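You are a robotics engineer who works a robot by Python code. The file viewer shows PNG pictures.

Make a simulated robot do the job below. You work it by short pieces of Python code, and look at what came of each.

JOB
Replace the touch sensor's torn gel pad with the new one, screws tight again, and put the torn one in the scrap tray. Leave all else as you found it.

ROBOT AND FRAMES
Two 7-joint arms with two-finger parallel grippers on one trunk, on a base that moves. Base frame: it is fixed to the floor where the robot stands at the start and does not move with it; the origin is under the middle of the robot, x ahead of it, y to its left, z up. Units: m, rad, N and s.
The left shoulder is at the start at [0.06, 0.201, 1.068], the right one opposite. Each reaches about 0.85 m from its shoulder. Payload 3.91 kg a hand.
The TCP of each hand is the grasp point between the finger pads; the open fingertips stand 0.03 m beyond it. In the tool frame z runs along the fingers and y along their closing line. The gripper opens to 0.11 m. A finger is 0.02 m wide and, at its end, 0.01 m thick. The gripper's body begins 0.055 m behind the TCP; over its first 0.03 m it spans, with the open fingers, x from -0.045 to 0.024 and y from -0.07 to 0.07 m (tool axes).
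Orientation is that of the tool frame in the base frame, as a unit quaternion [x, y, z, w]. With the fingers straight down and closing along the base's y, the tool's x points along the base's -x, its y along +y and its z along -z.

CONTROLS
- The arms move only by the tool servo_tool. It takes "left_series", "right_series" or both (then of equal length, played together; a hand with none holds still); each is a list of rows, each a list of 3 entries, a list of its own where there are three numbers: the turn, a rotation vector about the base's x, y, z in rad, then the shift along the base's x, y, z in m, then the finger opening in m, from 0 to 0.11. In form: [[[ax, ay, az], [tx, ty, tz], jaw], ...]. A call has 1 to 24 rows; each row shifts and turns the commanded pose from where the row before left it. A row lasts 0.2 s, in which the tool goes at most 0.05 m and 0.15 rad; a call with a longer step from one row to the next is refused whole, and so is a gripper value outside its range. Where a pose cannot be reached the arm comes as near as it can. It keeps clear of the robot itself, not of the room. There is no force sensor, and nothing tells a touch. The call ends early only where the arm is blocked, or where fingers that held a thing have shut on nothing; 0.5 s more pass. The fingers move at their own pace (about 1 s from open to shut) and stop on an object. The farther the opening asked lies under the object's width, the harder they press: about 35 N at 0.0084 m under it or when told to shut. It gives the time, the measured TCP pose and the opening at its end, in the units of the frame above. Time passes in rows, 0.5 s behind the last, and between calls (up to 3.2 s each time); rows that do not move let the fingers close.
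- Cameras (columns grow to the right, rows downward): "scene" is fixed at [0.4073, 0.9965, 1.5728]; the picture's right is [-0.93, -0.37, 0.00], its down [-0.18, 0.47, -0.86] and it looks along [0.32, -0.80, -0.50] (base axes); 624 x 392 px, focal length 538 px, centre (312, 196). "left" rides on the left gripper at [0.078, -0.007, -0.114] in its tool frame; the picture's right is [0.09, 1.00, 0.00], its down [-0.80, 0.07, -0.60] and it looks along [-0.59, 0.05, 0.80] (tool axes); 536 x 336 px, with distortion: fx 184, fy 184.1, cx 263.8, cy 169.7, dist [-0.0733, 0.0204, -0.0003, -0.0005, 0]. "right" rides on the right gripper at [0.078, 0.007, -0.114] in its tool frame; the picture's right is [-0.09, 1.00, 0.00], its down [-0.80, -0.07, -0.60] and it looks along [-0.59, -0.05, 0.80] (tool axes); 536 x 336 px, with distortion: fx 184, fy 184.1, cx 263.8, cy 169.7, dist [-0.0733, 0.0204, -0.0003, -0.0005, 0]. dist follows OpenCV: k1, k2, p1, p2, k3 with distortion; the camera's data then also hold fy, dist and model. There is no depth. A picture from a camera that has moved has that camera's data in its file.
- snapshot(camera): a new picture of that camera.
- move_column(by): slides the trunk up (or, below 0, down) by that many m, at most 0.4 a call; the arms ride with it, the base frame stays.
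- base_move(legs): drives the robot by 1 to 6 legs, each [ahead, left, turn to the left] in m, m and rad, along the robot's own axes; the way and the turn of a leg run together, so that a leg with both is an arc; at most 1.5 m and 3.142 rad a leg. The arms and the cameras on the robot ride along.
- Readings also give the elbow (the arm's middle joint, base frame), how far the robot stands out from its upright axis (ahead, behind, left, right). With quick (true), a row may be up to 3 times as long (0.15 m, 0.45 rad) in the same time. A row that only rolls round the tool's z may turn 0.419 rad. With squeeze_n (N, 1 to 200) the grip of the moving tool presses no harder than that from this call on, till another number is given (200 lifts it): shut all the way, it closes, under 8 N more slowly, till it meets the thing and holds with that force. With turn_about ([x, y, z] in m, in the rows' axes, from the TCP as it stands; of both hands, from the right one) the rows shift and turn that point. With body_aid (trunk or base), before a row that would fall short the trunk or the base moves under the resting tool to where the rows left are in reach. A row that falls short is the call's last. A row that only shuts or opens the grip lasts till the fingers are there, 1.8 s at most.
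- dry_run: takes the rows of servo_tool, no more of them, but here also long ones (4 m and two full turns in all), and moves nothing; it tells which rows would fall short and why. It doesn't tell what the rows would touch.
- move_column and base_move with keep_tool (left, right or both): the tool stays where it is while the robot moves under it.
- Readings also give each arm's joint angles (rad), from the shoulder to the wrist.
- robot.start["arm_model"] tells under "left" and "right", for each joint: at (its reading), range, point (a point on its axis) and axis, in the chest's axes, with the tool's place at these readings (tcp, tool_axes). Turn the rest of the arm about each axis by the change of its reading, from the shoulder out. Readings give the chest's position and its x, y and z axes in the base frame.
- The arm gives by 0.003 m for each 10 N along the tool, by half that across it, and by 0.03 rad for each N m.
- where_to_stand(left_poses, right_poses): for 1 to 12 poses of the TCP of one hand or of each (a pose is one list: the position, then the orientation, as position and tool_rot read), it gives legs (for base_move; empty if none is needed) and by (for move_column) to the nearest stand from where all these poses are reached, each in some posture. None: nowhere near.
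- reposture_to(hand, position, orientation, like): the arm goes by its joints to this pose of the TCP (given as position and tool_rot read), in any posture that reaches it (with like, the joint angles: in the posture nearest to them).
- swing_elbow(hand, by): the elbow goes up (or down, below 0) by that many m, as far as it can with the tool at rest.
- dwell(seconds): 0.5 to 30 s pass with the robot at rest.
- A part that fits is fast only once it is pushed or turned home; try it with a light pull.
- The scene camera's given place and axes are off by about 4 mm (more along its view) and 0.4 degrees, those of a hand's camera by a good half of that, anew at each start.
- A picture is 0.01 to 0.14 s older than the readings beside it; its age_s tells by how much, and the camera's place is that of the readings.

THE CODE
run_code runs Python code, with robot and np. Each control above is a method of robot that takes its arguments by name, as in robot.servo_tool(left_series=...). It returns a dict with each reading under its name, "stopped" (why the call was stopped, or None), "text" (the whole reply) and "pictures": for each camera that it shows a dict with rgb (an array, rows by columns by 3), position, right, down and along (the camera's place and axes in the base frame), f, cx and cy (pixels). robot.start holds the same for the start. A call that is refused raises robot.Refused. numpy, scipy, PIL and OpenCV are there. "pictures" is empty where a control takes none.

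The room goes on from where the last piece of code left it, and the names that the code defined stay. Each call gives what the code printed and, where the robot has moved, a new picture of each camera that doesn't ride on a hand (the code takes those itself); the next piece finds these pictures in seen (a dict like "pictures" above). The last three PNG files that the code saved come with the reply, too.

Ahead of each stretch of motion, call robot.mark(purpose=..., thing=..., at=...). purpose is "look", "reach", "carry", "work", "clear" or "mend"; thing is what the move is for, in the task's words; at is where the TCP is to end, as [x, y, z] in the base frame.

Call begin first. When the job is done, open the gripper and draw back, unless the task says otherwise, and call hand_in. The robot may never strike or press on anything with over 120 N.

Request:
begin()

```text
The code runs in /workdir/runs/start0.
t: 0.0
left_position: [0.4373, 0.0907, 1.0332]
left_tool_rot: [-0.001, 1.0, 0.0, -0.001]
left_opening: 0.11
left_joint angles: [-0.401, 0.469, 0.012, 1.712, -0.361, 1.131, 0.595]
left_elbow: [0.2002, 0.2496, 1.3738]
right_position: [0.3738, -0.308, 1.0374]
right_tool_rot: [0.0, 1.0, -0.001, -0.001]
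right_opening: 0.1098
right_joint angles: [-0.028, 0.103, -0.166, 1.918, -0.372, 1.101, 0.03]
right_elbow: [0.0943, -0.3174, 1.3847]
trunk travel left (down, up): [-0.512, 0.078]
robot x, y, heading: [0.0001, 0.0011, 0.003]
stands out: [0.489, 0.287, 0.316, 0.378]
chest position: [0.0011, -0.0005, 1.0667]
chest axes: [[1.0, 0.0, -0.0015], [0.0, 1.0, 0.0005], [0.0015, -0.0005, 1.0]]
at 0 s; pictures: scene
```

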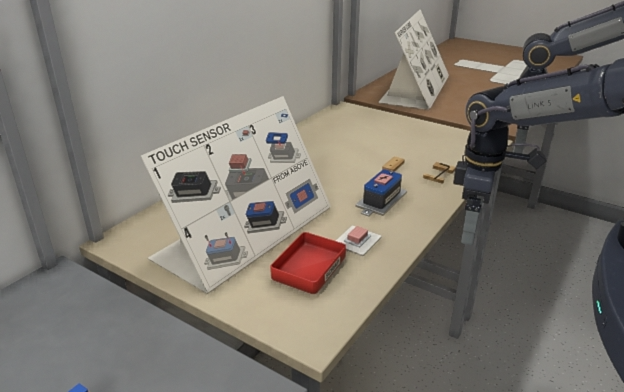

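```python
from PIL import Image
import cv2, json
print({k:(v if k not in('pictures',) else None) for k,v in robot.start.items()})
def save(p,name,scale=2,crop=None):
    im=Image.fromarray(p['rgb'])
    if crop: im=im.crop(crop)
    im=im.resize((int(im.width*scale),int(im.height*scale)),Image.LANCZOS)
    im.save(name)
P={}
for c in ['scene','left','right']:
    r=robot.snapshot(camera=c)
    P[c]=r['pictures'][c]
    print({k:v for k,v in P[c].items() if k!='rgb'})
save(P['scene'],'s.png',4,(130,80,480,310))
save(P['left'],'l.png',2.5);save(P['right'],'r.png',2.5)
```

```text
{'stopped': None, 'text': 't: 0.0\nleft_position: [0.4373, 0.0907, 1.0332]\nleft_tool_rot: [-0.001, 1.0, 0.0, -0.001]\nleft_opening: 0.11\nleft_joint angles: [-0.401, 0.469, 0.012, 1.712, -0.361, 1.131, 0.595]\nleft_elbow: [0.2002, 0.2496, 1.3738]\nright_position: [0.3738, -0.308, 1.0374]\nright_tool_rot: [0.0, 1.0, -0.001, -0.001]\nright_opening: 0.1098\nright_joint angles: [-0.028, 0.103, -0.166, 1.918, -0.372, 1.101, 0.03]\nright_elbow: [0.0943, -0.3174, 1.3847]\ntrunk travel left (down, up): [-0.512, 0.078]\nrobot x, y, heading: [0.0001, 0.0011, 0.003]\nstands out: [0.489, 0.287, 0.316, 0.378]\nchest position: [0.0011, -0.0005, 1.0667]\nchest axes: [[1.0, 0.0, -0.0015], [0.0, 1.0, 0.0005], [0.0015, -0.0005, 1.0]]', 't': 0.0, 'left_position': [0.4373, 0.0907, 1.0332], 'left_tool_rot': [-0.001, 1.0, 0.0, -0.001], 'left_opening': 0.11, 'left_joint angles': [-0.401, 0.469, 0.012, 1.712, -0.361, 1.131, 0.595], 'left_elbow': [0.2002, 0.2496, 1.3738], 'right_position': [0.3738, -0.308, 1.0374], 'right_tool_rot': [0.0, 1.0, -0.001, -0.001], 'right_opening': 0.1098, 'right_joint angles': [-0.028, 0.103, -0.166, 1.918, -0.372, 1.101, 0.03], 'right_elbow': [0.0943, -0.3174, 1.3847], 'trunk travel left (down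, up)': [-0.512, 0.078], 'robot x, y, heading': [0.0001, 0.0011, 0.003], 'stands out': [0.489, 0.287, 0.316, 0.378], 'chest position': [0.0011, -0.0005, 1.0667], 'chest axes': [[1.0, 0.0, -0.0015], [0.0, 1.0, 0.0005], [0.0015, -0.0005, 1.0]], 'pictures': None, 'arm_model': {'left': {'at': [-0.40108, 0.46949, 0.01134, 1.71234, -0.36076, 1.13062, 0.59463], 'range': [[-2.25147, 2.25147], [-1.46608, 2.05949], [-2.56563, 2.56563], [0.03491, 2.6529], [-2.86234, 2.86234], [-2.00713, 2.00713], [-3.00197, 3.00197]], 'point': [[0.0586, 0.1467, -0.1509], [0.0584, 0.2019, 0.0002], [0.1005, 0.2161, 0.0914], [0.1987, 0.2493, 0.304], [0.2736, 0.1987, 0.2617], [0.4328, 0.0912, 0.1716], [0.4329, 0.0911, 0.1016]], 'axis': [[-0.0014, 0.3433, 0.9392], [0.3909, 0.8647, -0.3155], [-0.4151, -0.1403, -0.8989], [0.4002, 0.8592, -0.3189], [-0.7503, 0.507, 0.4244], [0.5602, 0.8284, 0.0007], [-0.0021, 0.0005, 1.0]], 'slides': [False, False, False, False, False, False, False], 'tcp': [0.4332, 0.0911, -0.0334], 'tool_axes': [[-1.0, -0.0001, -0.0021], [-0.0001, 1.0, -0.0005], [0.0021, -0.0005, -1.0]]}, 'right': {'at': [-0.02827, 0.10315, -0.16528, 1.91777, -0.37123, 1.10148, 0.03019], 'range': [[-2.25147, 2.25147], [-1.46608, 2.05949], [-2.56563, 2.56563], [0.03491, 2.6529], [-2.86234, 2.86234], [-2.00713, 2.00713], [-3.00197, 3.00197]], 'point': [[0.0586, -0.1458, -0.1508], [0.0584, -0.2009, 0.0004], [0.0686, -0.2352, 0.0953], [0.0926, -0.3151, 0.3167], [0.1817, -0.3124, 0.2717], [0.3711, -0.3068, 0.1761], [0.3712, -0.3068, 0.1061]], 'axis': [[0.0014, 0.3425, -0.9395], [-0.0288, 0.9392, 0.3423], [0.1014, -0.3379, 0.9357], [0.1352, 0.9365, 0.3235], [0.8924, 0.0268, -0.4505], [-0.0302, 0.9995, -0.0003], [0.0021, -0.0003, -1.0]], 'slides': [False, False, False, False, False, False, False], 'tcp': [0.3715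, -0.3068, -0.0289], 'tool_axes': [[-1.0, 0.0, -0.0021], [0.0, 1.0, -0.0003], [0.0021, -0.0003, -1.0]]}}}
{'position': array([0.4073, 0.9965, 1.5728]), 'right': array([-0.9307, -0.3658,  0.    ]), 'down': array([-0.1836,  0.4673, -0.8648]), 'along': array([ 0.3163, -0.8049, -0.5021]), 'f': 538.5, 'cx': 312.0, 'cy': 196.0, 'age_s': 0.104}
{'position': array([0.3592, 0.0828, 1.1475]), 'right': array([-0.0897,  0.996 , -0.0011]), 'down': array([0.8016, 0.0729, 0.5934]), 'along': array([ 0.5911,  0.0524, -0.8049]), 'f': 184.0, 'cx': 263.8, 'cy': 169.7, 'fy': 184.1, 'dist': array([-0.0733,  0.0204, -0.0003, -0.0005,  0.    ]), 'model': 'radial', 'age_s': 0.022}
{'position': array([ 0.2967, -0.3002,  1.1516]), 'right': array([9.030e-02, 9.959e-01, 5.000e-04]), 'down': array([ 0.8016, -0.0729,  0.5935]), 'along': array([ 0.5911, -0.0531, -0.8049]), 'f': 184.0, 'cx': 263.8, 'cy': 169.7, 'fy': 184.1, 'dist': array([-0.0733,  0.0204, -0.0003, -0.0005,  0.    ]), 'model': 'radial', 'age_s': 0.032}
at 0 s; pictures: s.png, l.png, r.png
```

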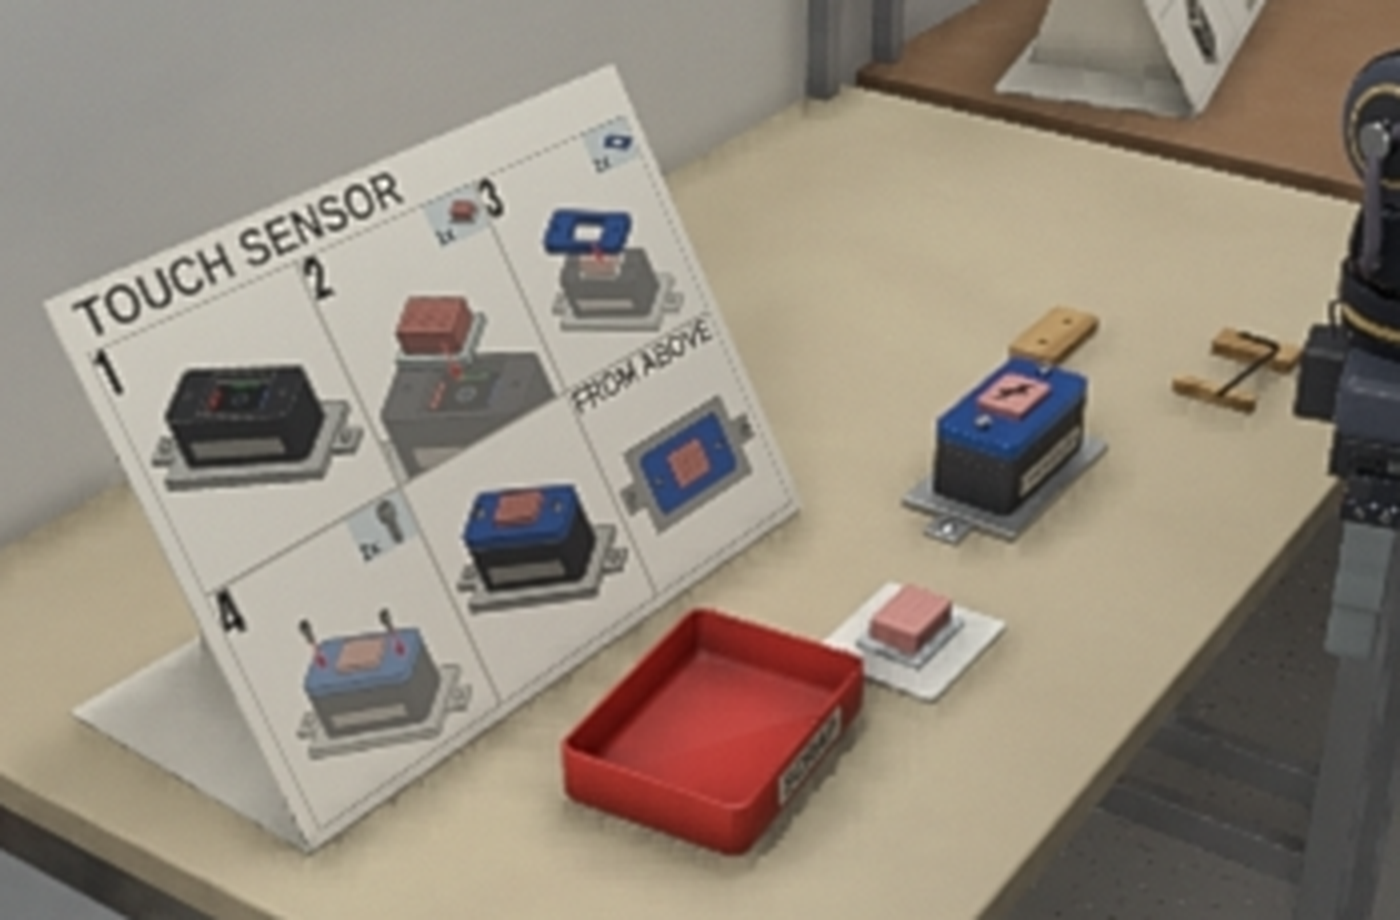

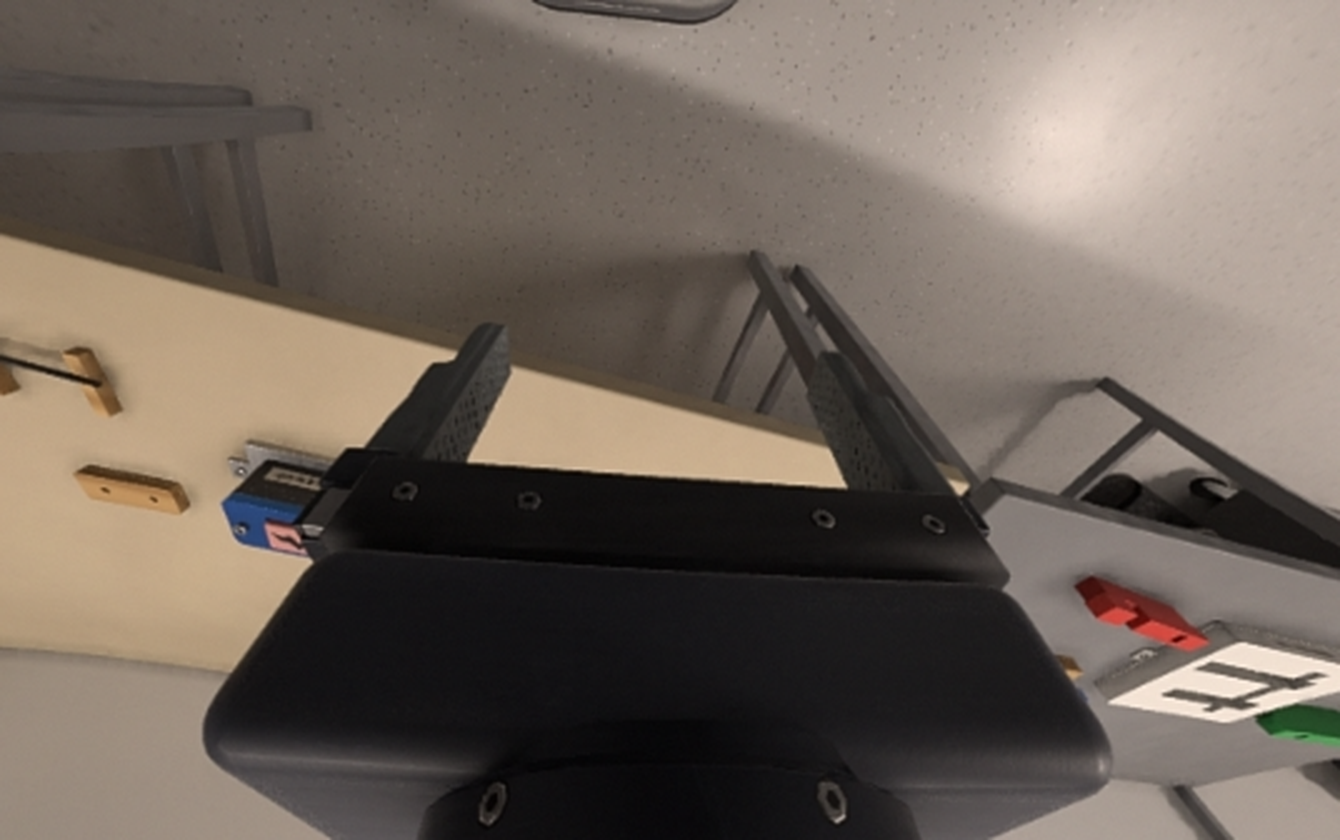

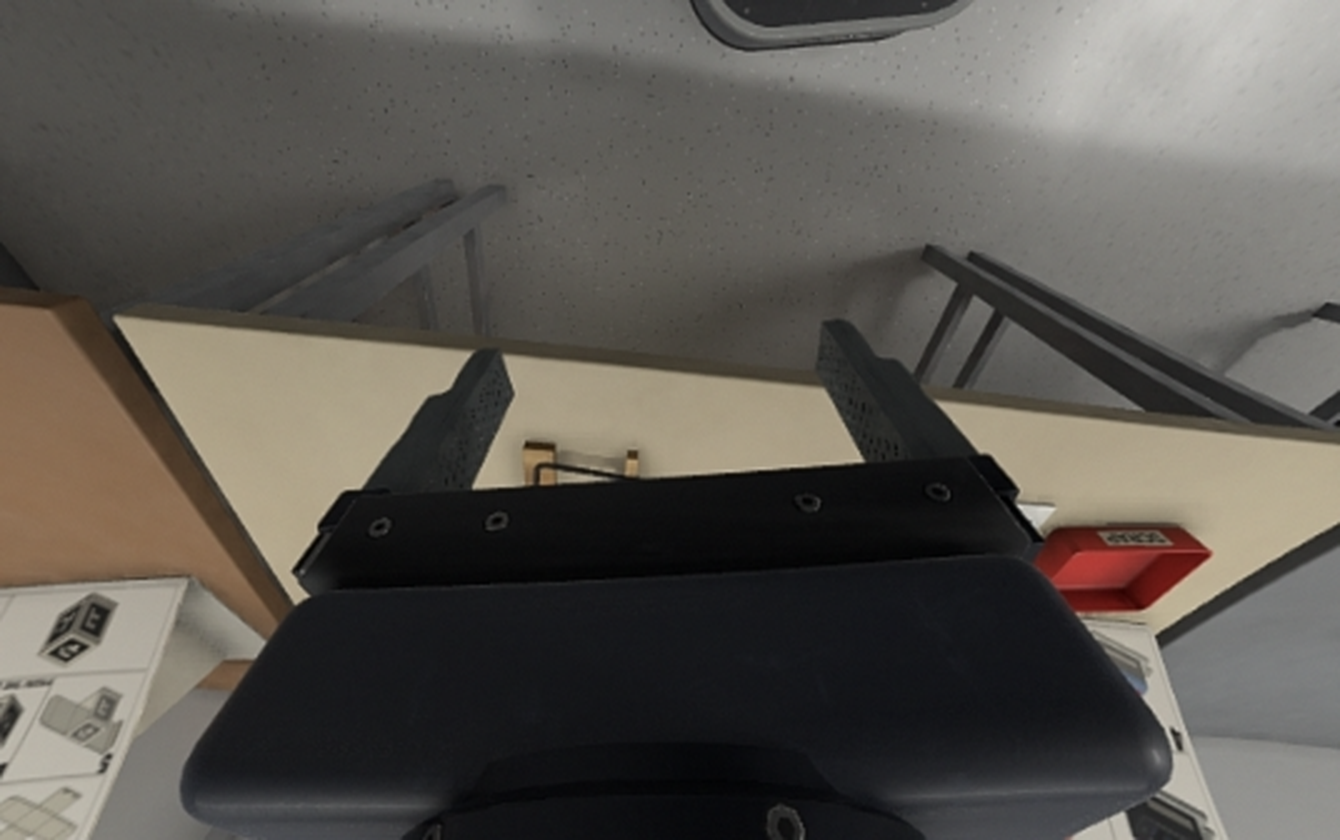

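```python
from scipy.spatial.transform import Rotation as Rot
def ray(p,u,v):
    if 'dist' in p:
        K=np.array([[p['f'],0,p['cx']],[0,p['fy'],p['cy']],[0,0,1]])
        x,y=cv2.undistortPointsIter(np.array([[[u,v]]],float),K,np.array(p['dist']),None,None,(3,100,1e-9))[0,0]
    else:
        x=(u-p['cx'])/p['f'];y=(v-p['cy'])/p['f']
    d=x*np.array(p['right'])+y*np.array(p['down'])+np.array(p['along'])
    return np.array(p['position']),d/np.linalg.norm(d)
def onz(p,u,v,z):
    o,d=ray(p,u,v);return o+d*(z-o[2])/d[2]
def proj(p,X):
    X=np.atleast_2d(X)-np.array(p['position'])
    c=np.stack([X@p['right'],X@p['down'],X@p['along']],1)
    x=c[:,0]/c[:,2];y=c[:,1]/c[:,2]
    if 'dist' in p:
        k1,k2,p1,p2,k3=p['dist'];r2=x*x+y*y;s=1+k1*r2+k2*r2*r2+k3*r2**3
        x,y=x*s+2*p1*x*y+p2*(r2+2*x*x),y*s+p1*(r2+2*y*y)+2*p2*x*y
    return np.stack([x*p['f']+p['cx'],y*p.get('fy',p['f'])+p['cy']],1)
def tri(*obs):
    A=np.zeros((3,3));b=np.zeros(3);rs=[]
    for p,u,v in obs:
        o,d=ray(p,u,v);M=np.eye(3)-np.outer(d,d);A+=M;b+=M@o;rs.append((o,M))
    X=np.linalg.solve(A,b)
    return X,[round(float(np.linalg.norm(M@(X-o))),4) for o,M in rs]
from PIL import ImageDraw
def zoom(p,name,box,s=8,pts=None,grid=10):
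    rgb=p['rgb'] if isinstance(p,dict) else p
    x0,y0,x1,y1=box
    im=Image.fromarray(rgb).crop(box).resize(((x1-x0)*s,(y1-y0)*s),Image.BICUBIC)
    d=ImageDraw.Draw(im)
    for u in range((x0//grid+1)*grid,x1,grid):
        X=(u-x0+.5)*s;d.line([X,0,X,8],fill=(255,255,0));d.text((X-8,10),str(u),fill=(255,255,0))
    for v in range((y0//grid+1)*grid,y1,grid):
        Y=(v-y0+.5)*s;d.line([0,Y,8,Y],fill=(255,255,0));d.text((10,Y-5),str(v),fill=(255,255,0))
    if pts is not None:
        for u,v in pts:
            X=(u-x0+.5)*s;Y=(v-y0+.5)*s;d.ellipse([X-2,Y-2,X+2,Y+2],fill=(0,255,0))
    im.save(name)
def avg(cam,n=8):
    ps=[robot.snapshot(camera=cam)['pictures'][cam] for i in range(n)]
    p=dict(ps[-1]);p['rgb']=np.clip(np.mean([q['rgb'].astype(float) for q in ps],0)+.5,0,255).astype(np.uint8)
    return p
a=robot.snapshot(camera='scene');b=robot.snapshot(camera='scene')
print(a['text'],np.abs(a['pictures']['scene']['rgb'].astype(int)-b['pictures']['scene']['rgb']).mean())
zoom(P['scene'],'s.png',(330,145,470,260),9)
zoom(P['left'],'l.png',(0,125,150,235),9)
zoom(P['scene'],'r.png',(150,100,330,290),7)
```

```text
taken 0.8157977934763649
at 0 s; pictures: s.png, l.png, r.png
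```

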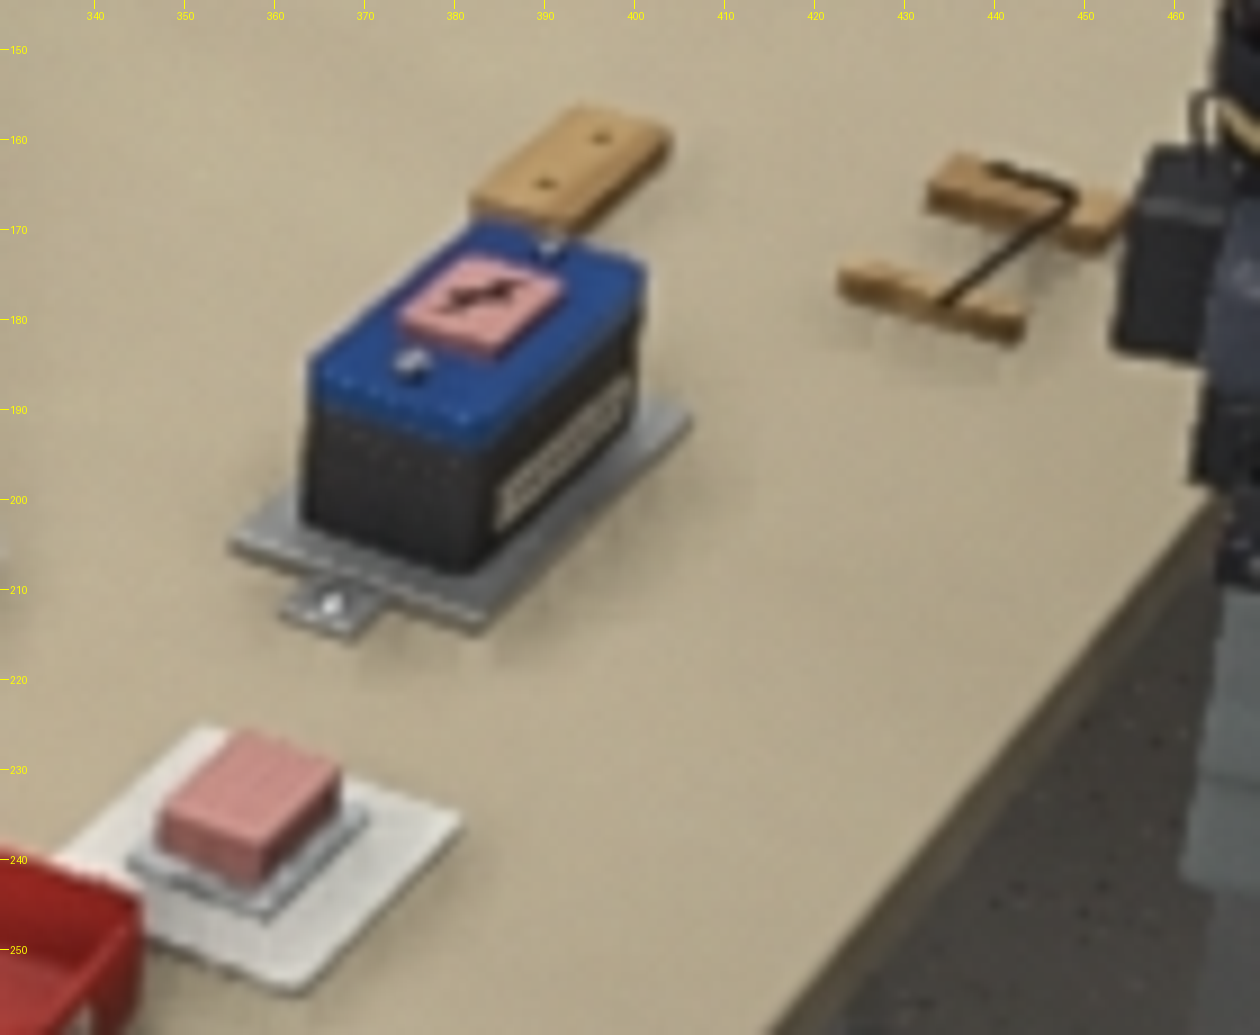

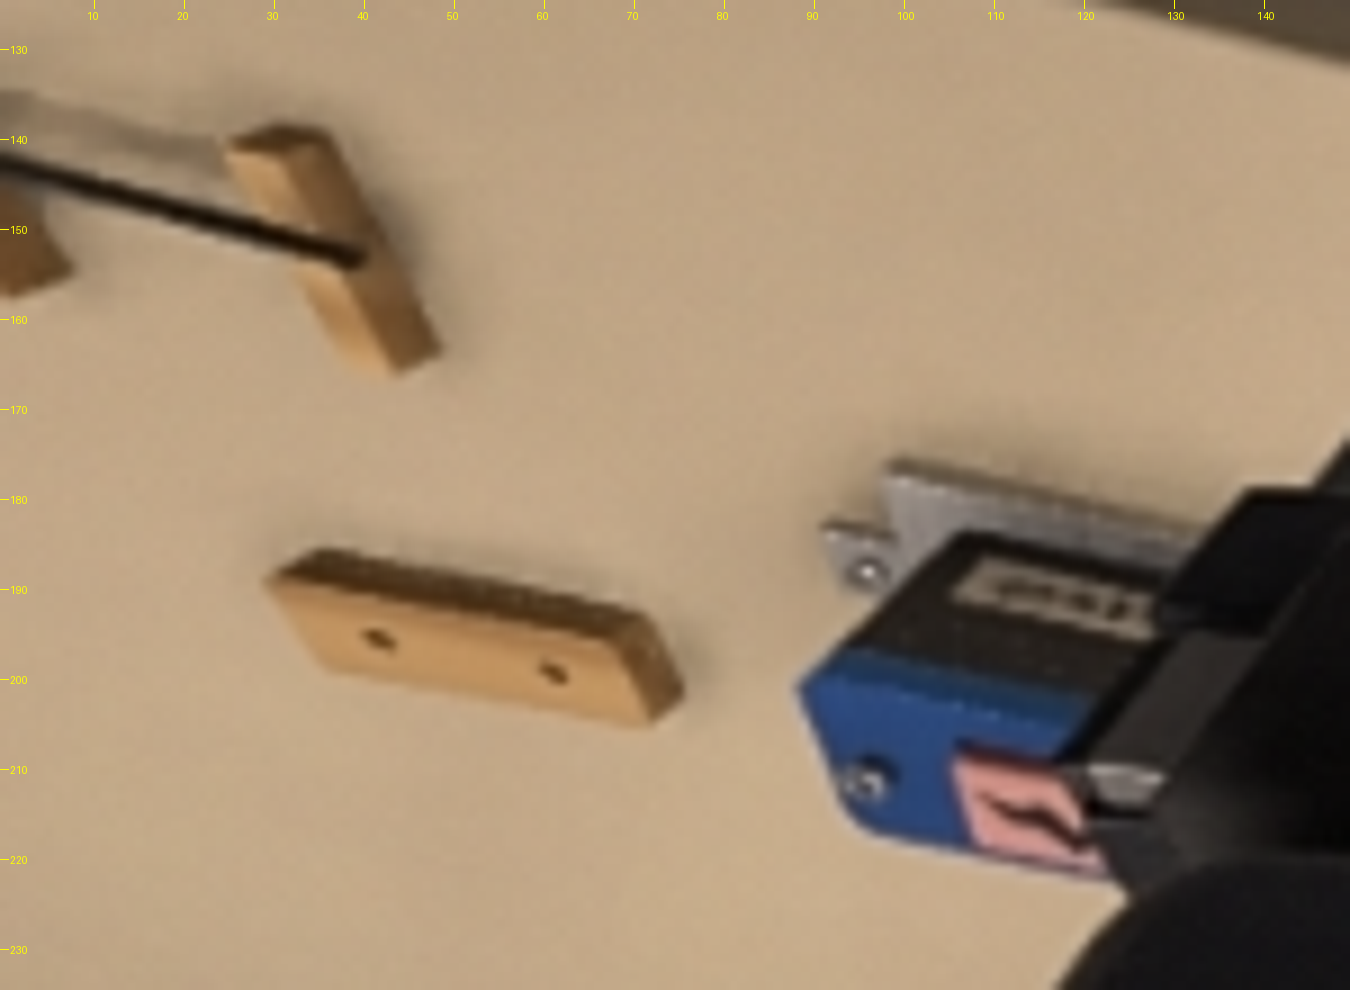

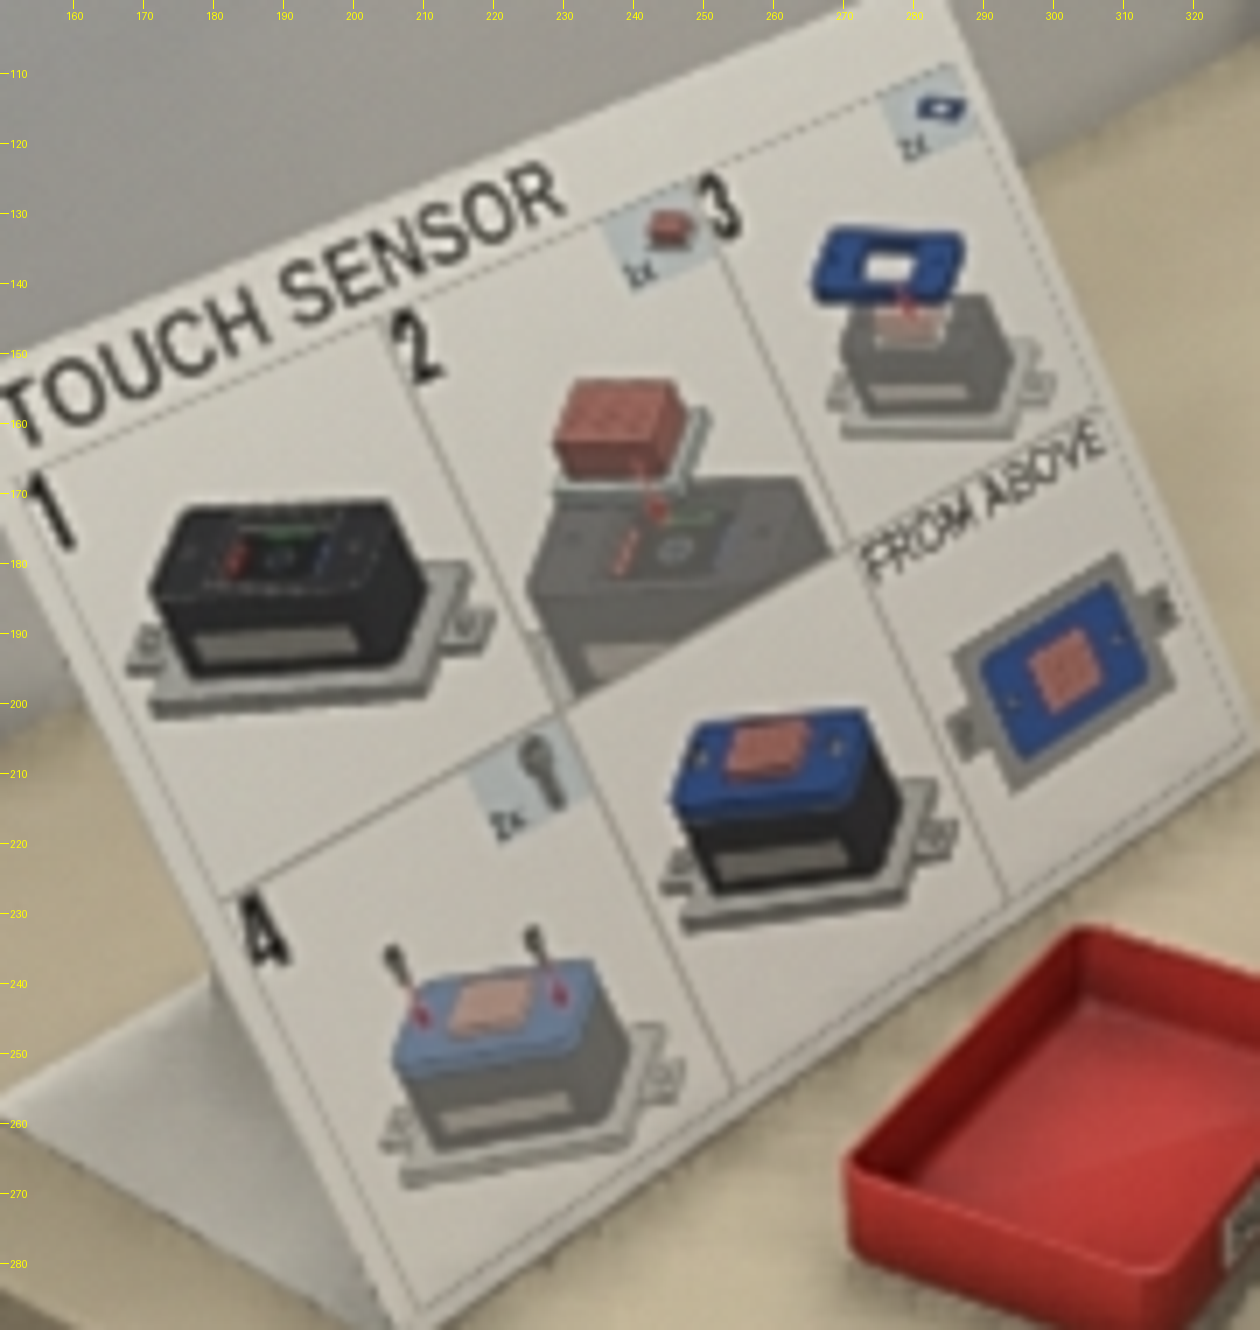

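```python
S,L,R=P['scene'],P['left'],P['right']
print('hole far',tri((S,396.3,159.8),(L,41.7,195.4)))
print('hole near',tri((S,390,164.9),(L,61,199.2)))
print('screw R',tri((S,390.5,171.8),(L,95.7,211.5)))
print('key end',tri((S,434,178.3),(L,40,153.3)))
print('plate corner',tri((S,406.3,190.5),(L,97.8,177.3)))
zoom(R,'r.png',(195,160,275,210),14)
```

```text
hole far (array([ 0.69575437, -0.4152555 ,  0.86378909]), [0.0069, 0.0069])
hole near (array([ 0.70427978, -0.37525619,  0.86426086]), [0.0069, 0.0069])
screw R (array([ 0.67138035, -0.23725428,  0.91630819]), [0.0059, 0.0059])
key end (array([ 0.56901555, -0.32975561,  0.87050383]), [0.0064, 0.0064])
plate corner (array([ 0.62679046, -0.25074651,  0.862399  ]), [0.006, 0.006])
at 0 s; pictures: r.png
```

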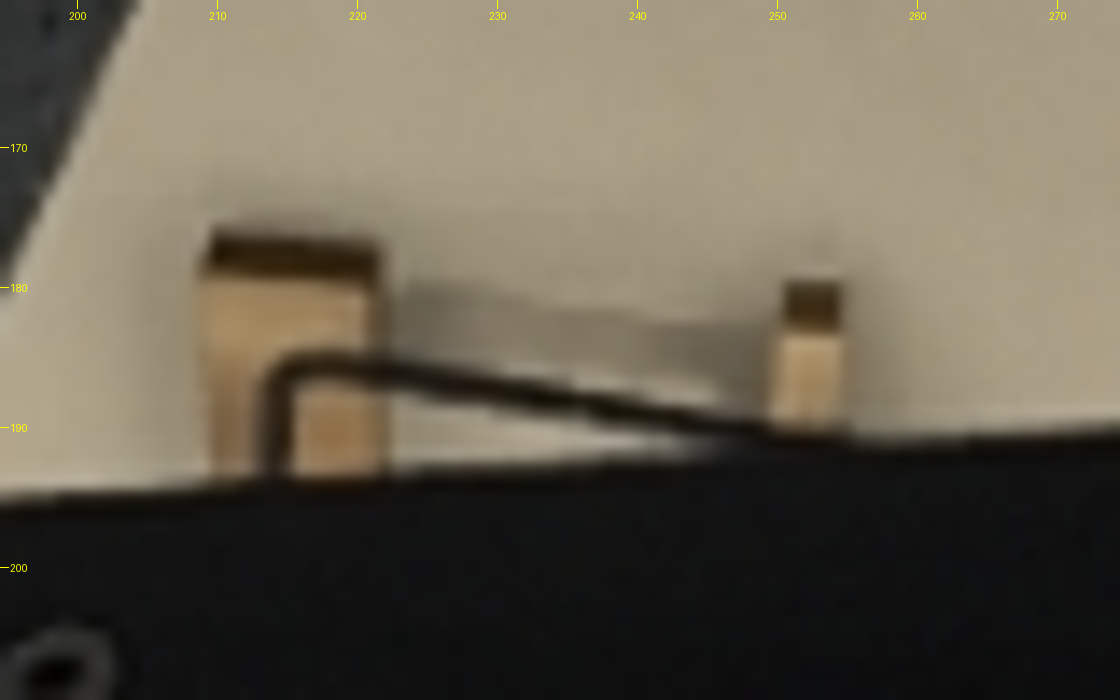

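```python
np.set_printoptions(precision=4,suppress=True)
print('rest small near top corner(+y side)',tri((L,24.8,141.2),(R,254.8,183.3)))
print('rest small near top corner(-y side)',tri((L,24.8,141.2),(R,249.8,183)))
print('rest small near top corner(+y side)',tri((L,31,142.3),(R,254.8,183.3)))
print('rest small near bottom corner(+y side)',tri((L,36,139),(R,254.6,179.7)))
zt=0.85
for n,(u,v) in dict(e1=(46,127),e2=(300,150),e3=(530,175)).items(): print(n,onz(R,u,v,zt))
for n,(u,v) in dict(e1=(0,93),e2=(160,135),e3=(320,177)).items(): print(n,onz(L,u,v,zt))
for n,(u,v,z) in dict(corner=(322,374,zt),edge=(463,201,zt),far=(81,245,zt),card1=(208,292,zt),card2=(329,207,zt),pad=(357,232,zt+.016),tray1=(304,232,zt+.03),tray2=(346,245,zt+.03),tray3=(316,282,zt+.03),tray4=(270,266,zt+.03),scrL=(375.3,184.6,.916),scrR=(390.5,171.8,.916),bend=(449,166,.868),short=(439,163,.868),end=(434,178.3,.868)).items(): print(n,onz(S,u,v,z))
print('base front',[onz(R,u,v,z) for u,v in [(300,19),(350,16)] for z in (0.05,0.2,0.3)])
print('legs',onz(R,200,77,0),onz(R,372,100,0))
save(S,'s.png',2)
```

```text
rest small near top corner(+y side) (array([ 0.5432, -0.3411,  0.8621]), [0.0006, 0.0006])
rest small near top corner(-y side) (array([ 0.5482, -0.3527,  0.8542]), [0.0007, 0.0007])
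rest small near top corner(+y side) (array([ 0.5494, -0.3421,  0.8548]), [0.0006, 0.0006])
rest small near bottom corner(+y side) (array([ 0.5478, -0.3428,  0.8444]), [0.0005, 0.0005])
e1 [ 0.385  -0.7099  0.85  ]
e2 [ 0.4783 -0.2476  0.85  ]
e3 [0.5868 0.2679 0.85  ]
e1 [ 0.4639 -0.3333  0.85  ]
e2 [ 0.5173 -0.0911  0.85  ]
e3 [0.5859 0.2205 0.85  ]
corner [0.6259 0.3936 0.85  ]
edge [ 0.4833 -0.2831  0.85  ]
far [1.277 0.243 0.85 ]
card1 [0.9176 0.2796 0.85  ]
card2 [ 0.8011 -0.1256  0.85  ]
pad [ 0.6929 -0.0187  0.866 ]
tray1 [0.8006 0.0459 0.88  ]
tray2 [0.6946 0.0595 0.88  ]
tray3 [0.7104 0.2033 0.88  ]
tray4 [0.8188 0.1897 0.88  ]
scrL [ 0.6935 -0.168   0.916 ]
scrR [ 0.6751 -0.2501  0.916 ]
bend [ 0.5467 -0.4382  0.868 ]
short [ 0.5769 -0.447   0.868 ]
end [ 0.5732 -0.3473  0.868 ]
base front [array([ 0.2324, -0.12  ,  0.05  ]), array([ 0.2411, -0.1446,  0.2   ]), array([ 0.247 , -0.1609,  0.3   ]), array([0.2378, 0.1185, 0.05  ]), array([0.2458, 0.0615, 0.2   ]), array([0.2511, 0.0234, 0.3   ])]
legs [ 0.4471 -0.683   0.    ] [0.6657 0.3455 0.    ]
at 0 s; pictures: s.png
```

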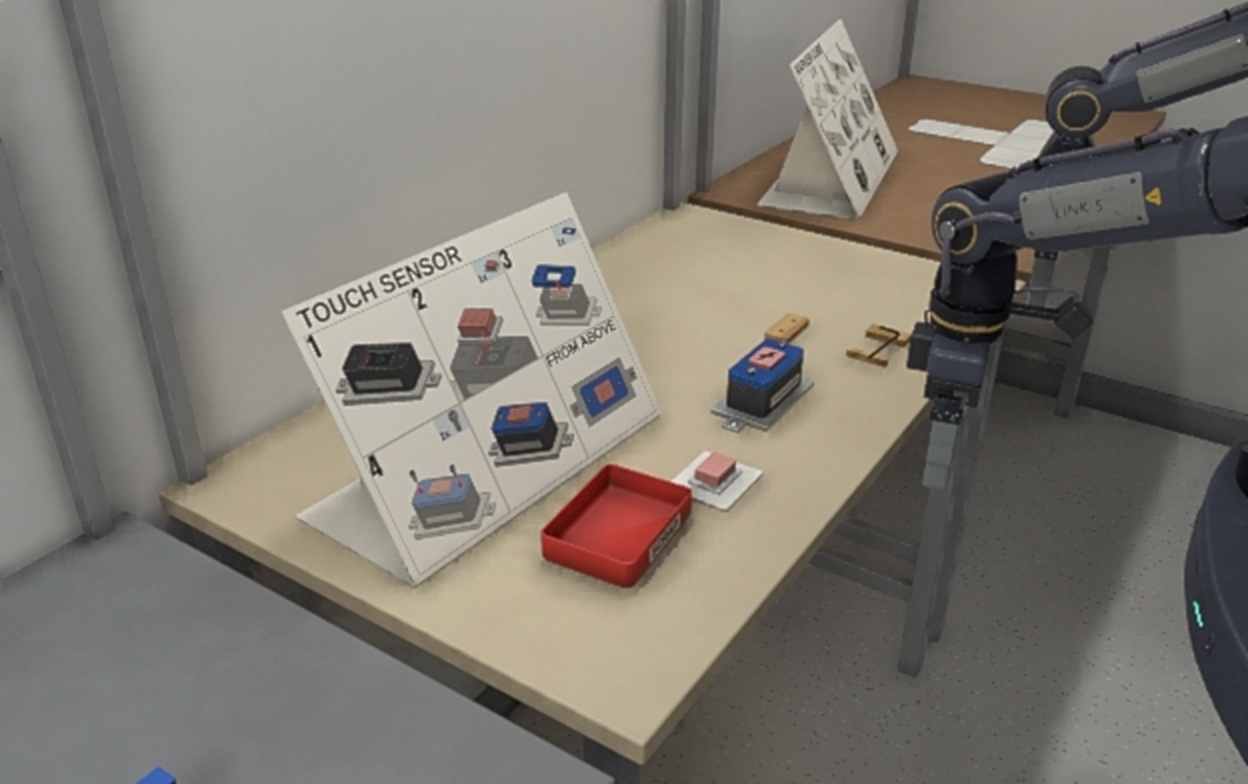

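```python
psi=-0.21
RT=Rot.from_euler('z',psi)
def T(x,y,z): return RT.apply([x,y,z])
Z=np.array([0,0,1.])
def az(a): return np.array([np.cos(a),np.sin(a),0.])
def frame(x,z):
    z=np.array(z,float);z/=np.linalg.norm(z);x=np.array(x,float);x=x-z*(x@z);x/=np.linalg.norm(x)
    return Rot.from_matrix(np.stack([x,np.cross(z,x),z],1))
last=dict(robot.start)
def pose(h,r=None):
    r=r or last
    return np.array(r[h+'_position']),Rot.from_quat(r[h+'_tool_rot'])
def longrows(h,poses,jaw=0.03):
    p,Rr=pose(h);rows=[]
    for q,Q in poses:
        rows.append([(Q*Rr.inv()).as_rotvec().tolist(),(np.array(q)-p).tolist(),jaw]);p,Rr=np.array(q),Q
    return rows
def keytool(bend,es,el,al,g=0.04,d=0.006):
    n=np.cross(es,el);z=-np.cos(al)*n+np.sin(al)*es
    return bend+g*el-z*(0.03-d),frame(-el,z)
for stand in [(0.21,-0.13)]:
  o=np.array([*stand,0])
  for al in np.radians([30]):
    pk=keytool(np.array([0.625,-0.312,0.862])-o,az(-.07),az(np.pi/2-.07),al)
    ps=[(pk[0]+[0,0,.08],pk[1]),pk,(pk[0]+[0,0,.12],pk[1])]
    for sy in(-0.105,-0.021):
      for a in (270,215,270,325):
        n=az(np.radians(a));ps.append(keytool(np.array([0.713,sy,0.94])-o,-Z,np.cross(n,-Z),al))
    print(robot.dry_run(right_series=longrows('right',ps))['text'])
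  D=lambda a:frame(az(np.radians(a)),-Z)
  ps=[(np.array([0.713,-0.021,0.94])-o,D(180)),(np.array([0.713,-0.105,0.94])-o,D(180)),(np.array([0.769,-0.27,0.9])-o,D(180)),(np.array([0.712,0.279,0.9])-o,D(180))]
  print(robot.dry_run(left_series=longrows('left',ps))['text'])
```

```text
right hand would fall short: row 11 (row 11: joint 4, 6 at its end (1 is at the shoulder); short by 0.005 m and 0.105 rad; no clear posture reaches the last pose from here; it does with the base 0.1 m ahead and 0.0 to the left; it does with the tool turned by [0.209, -0.157, -0.454] rad about the base axes; with body_aid the robot looks for a place from which the rows are in reach)
every row is in reach
at 0 s; pictures: scene
```

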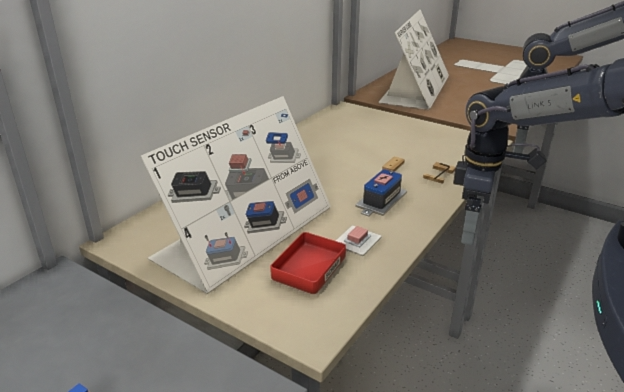

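```python
stand=(0.22,-0.12);o=np.array([*stand,0]);al=np.radians(30)
pk=keytool(np.array([0.625,-0.312,0.862])-o,az(-.07),az(np.pi/2-.07),al)
for sy in(-0.105,-0.021):
    ps=[(pk[0]+[0,0,.08],pk[1]),pk,(pk[0]+[0,0,.12],pk[1])]
    for a in (270,300,315,270,215,200,185,170):
        n=az(np.radians(a));ps.append(keytool(np.array([0.713,sy,0.94])-o,-Z,np.cross(n,-Z),al))
    print(robot.dry_run(right_series=longrows('right',ps))['text'])
SH=[]  # all shots
def shot(cam,n=4):
    p=avg(cam,n);p['cam']=cam
    p['L']=pose('left');p['R']=pose('right');p['open']=(last['left_opening'],last['right_opening']);p['id']=len(SH)
    SH.append(p);return p
S0=shot('scene');L0=shot('left');R0=shot('right')
w=T(*stand,0);leg=Rot.from_euler('z',-psi/2).apply(w)/np.sinc(psi/2/np.pi)
robot.mark(purpose='reach',thing='hex key',at=T(0.6,-0.27,0.88).tolist())
last=robot.base_move(legs=[[float(leg[0]),float(leg[1]),psi]])
print(w,last['text'])
L1=shot('left');R1=shot('right')
save(L1,'l.png',2.5);save(R1,'r.png',2.5)
```

```text
every row is in reach
every row is in reach
[ 0.1902 -0.1632  0.    ] t: 2.2
left_position: [0.6366, -0.1625, 1.0326]
left_tool_rot: [0.098, 0.995, 0.0, -0.001]
left_opening: 0.11
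left_joint angles: [-0.401, 0.471, 0.01, 1.71, -0.36, 1.133, 0.593]
left_elbow: [0.435, 0.041, 1.3711]
right_position: [0.4988, -0.5415, 1.0374]
right_tool_rot: [0.097, 0.995, 0.001, -0.001]
right_opening: 0.1098
right_joint angles: [-0.028, 0.103, -0.166, 1.916, -0.37, 1.103, 0.03]
right_elbow: [0.223, -0.4951, 1.3839]
trunk travel left (down, up): [-0.512, 0.078]
robot x, y, heading: [0.1923, -0.1632, -0.198]
stands out: [0.49, 0.287, 0.315, 0.379]
chest position: [0.1919, -0.1666, 1.0686]
chest axes: [[0.981, -0.1942, -0.0017], [0.1942, 0.981, 0.0006], [0.0015, -0.0009, 1.0]]
at 2 s; pictures: scene, l.png, r.png
```

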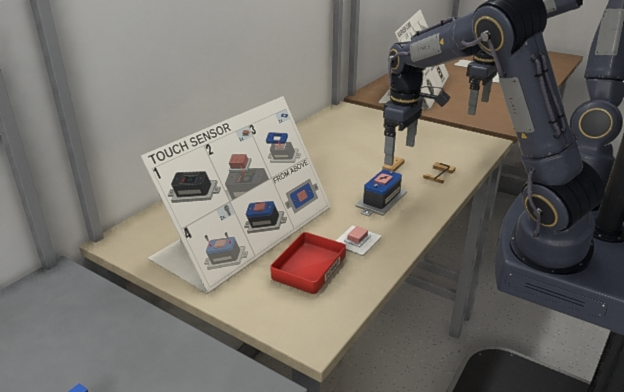

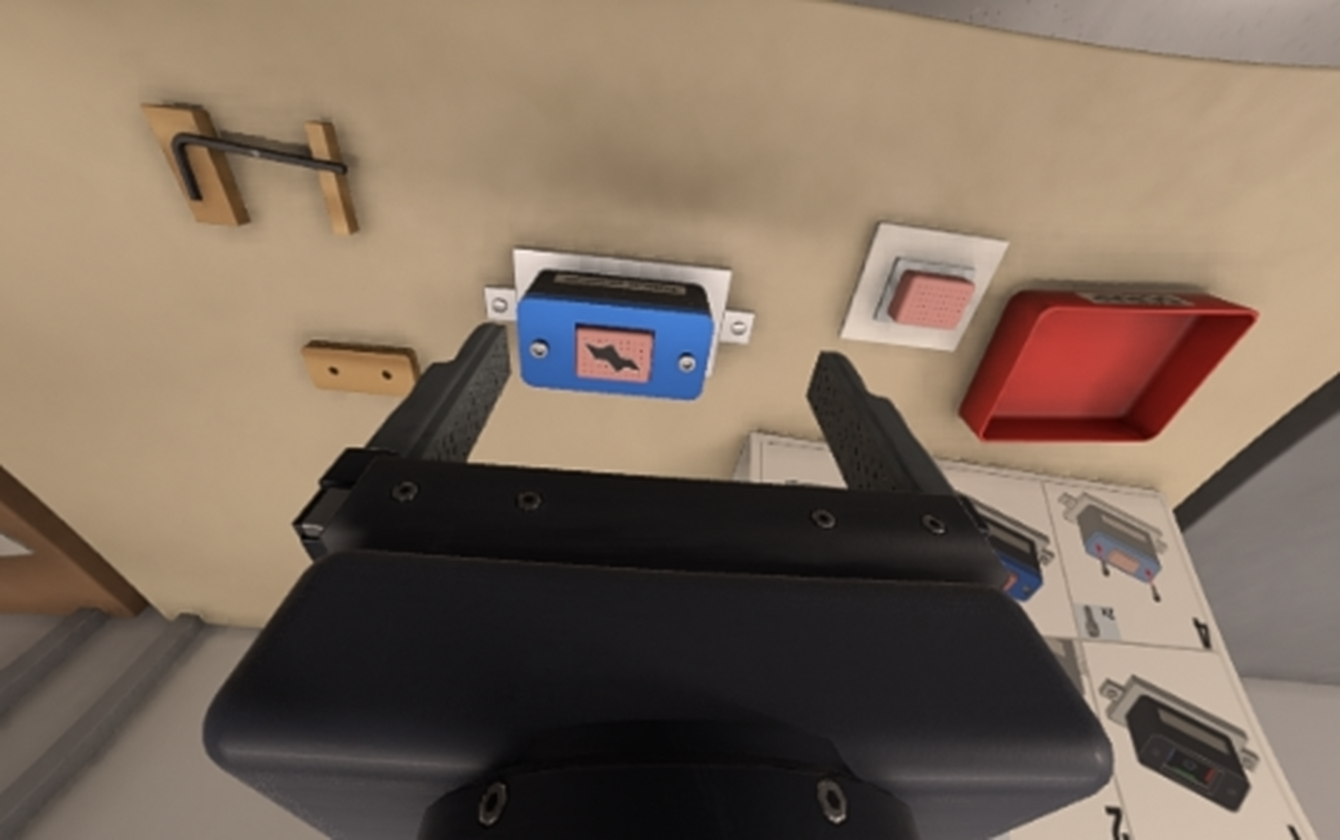

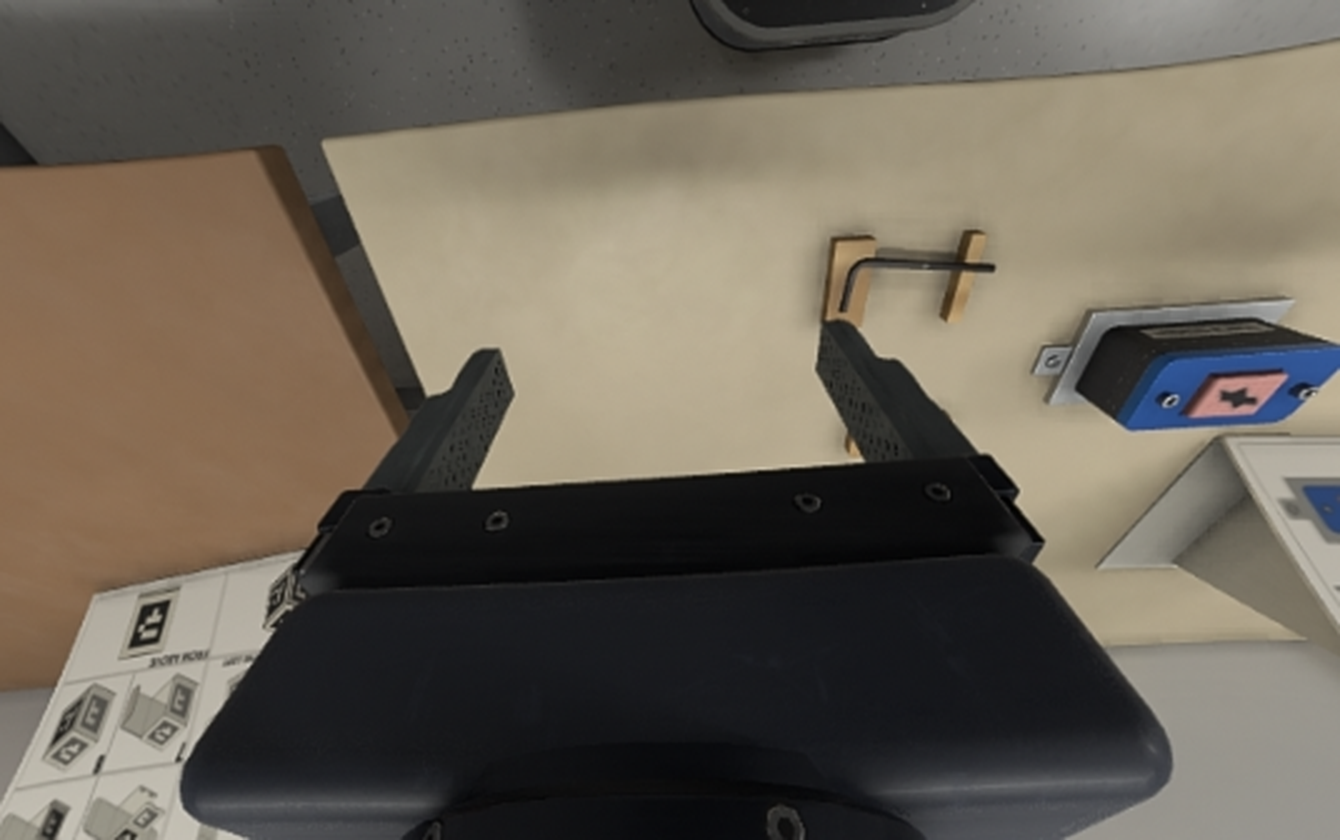

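```python
zoom(L1,'a.png',(185,90,310,170),11)
zoom(L1,'b.png',(50,35,175,165),9)
zoom(R1,'c.png',(320,85,536,180),7)
```

```text
at 2 s; pictures: a.png, b.png, c.png
```

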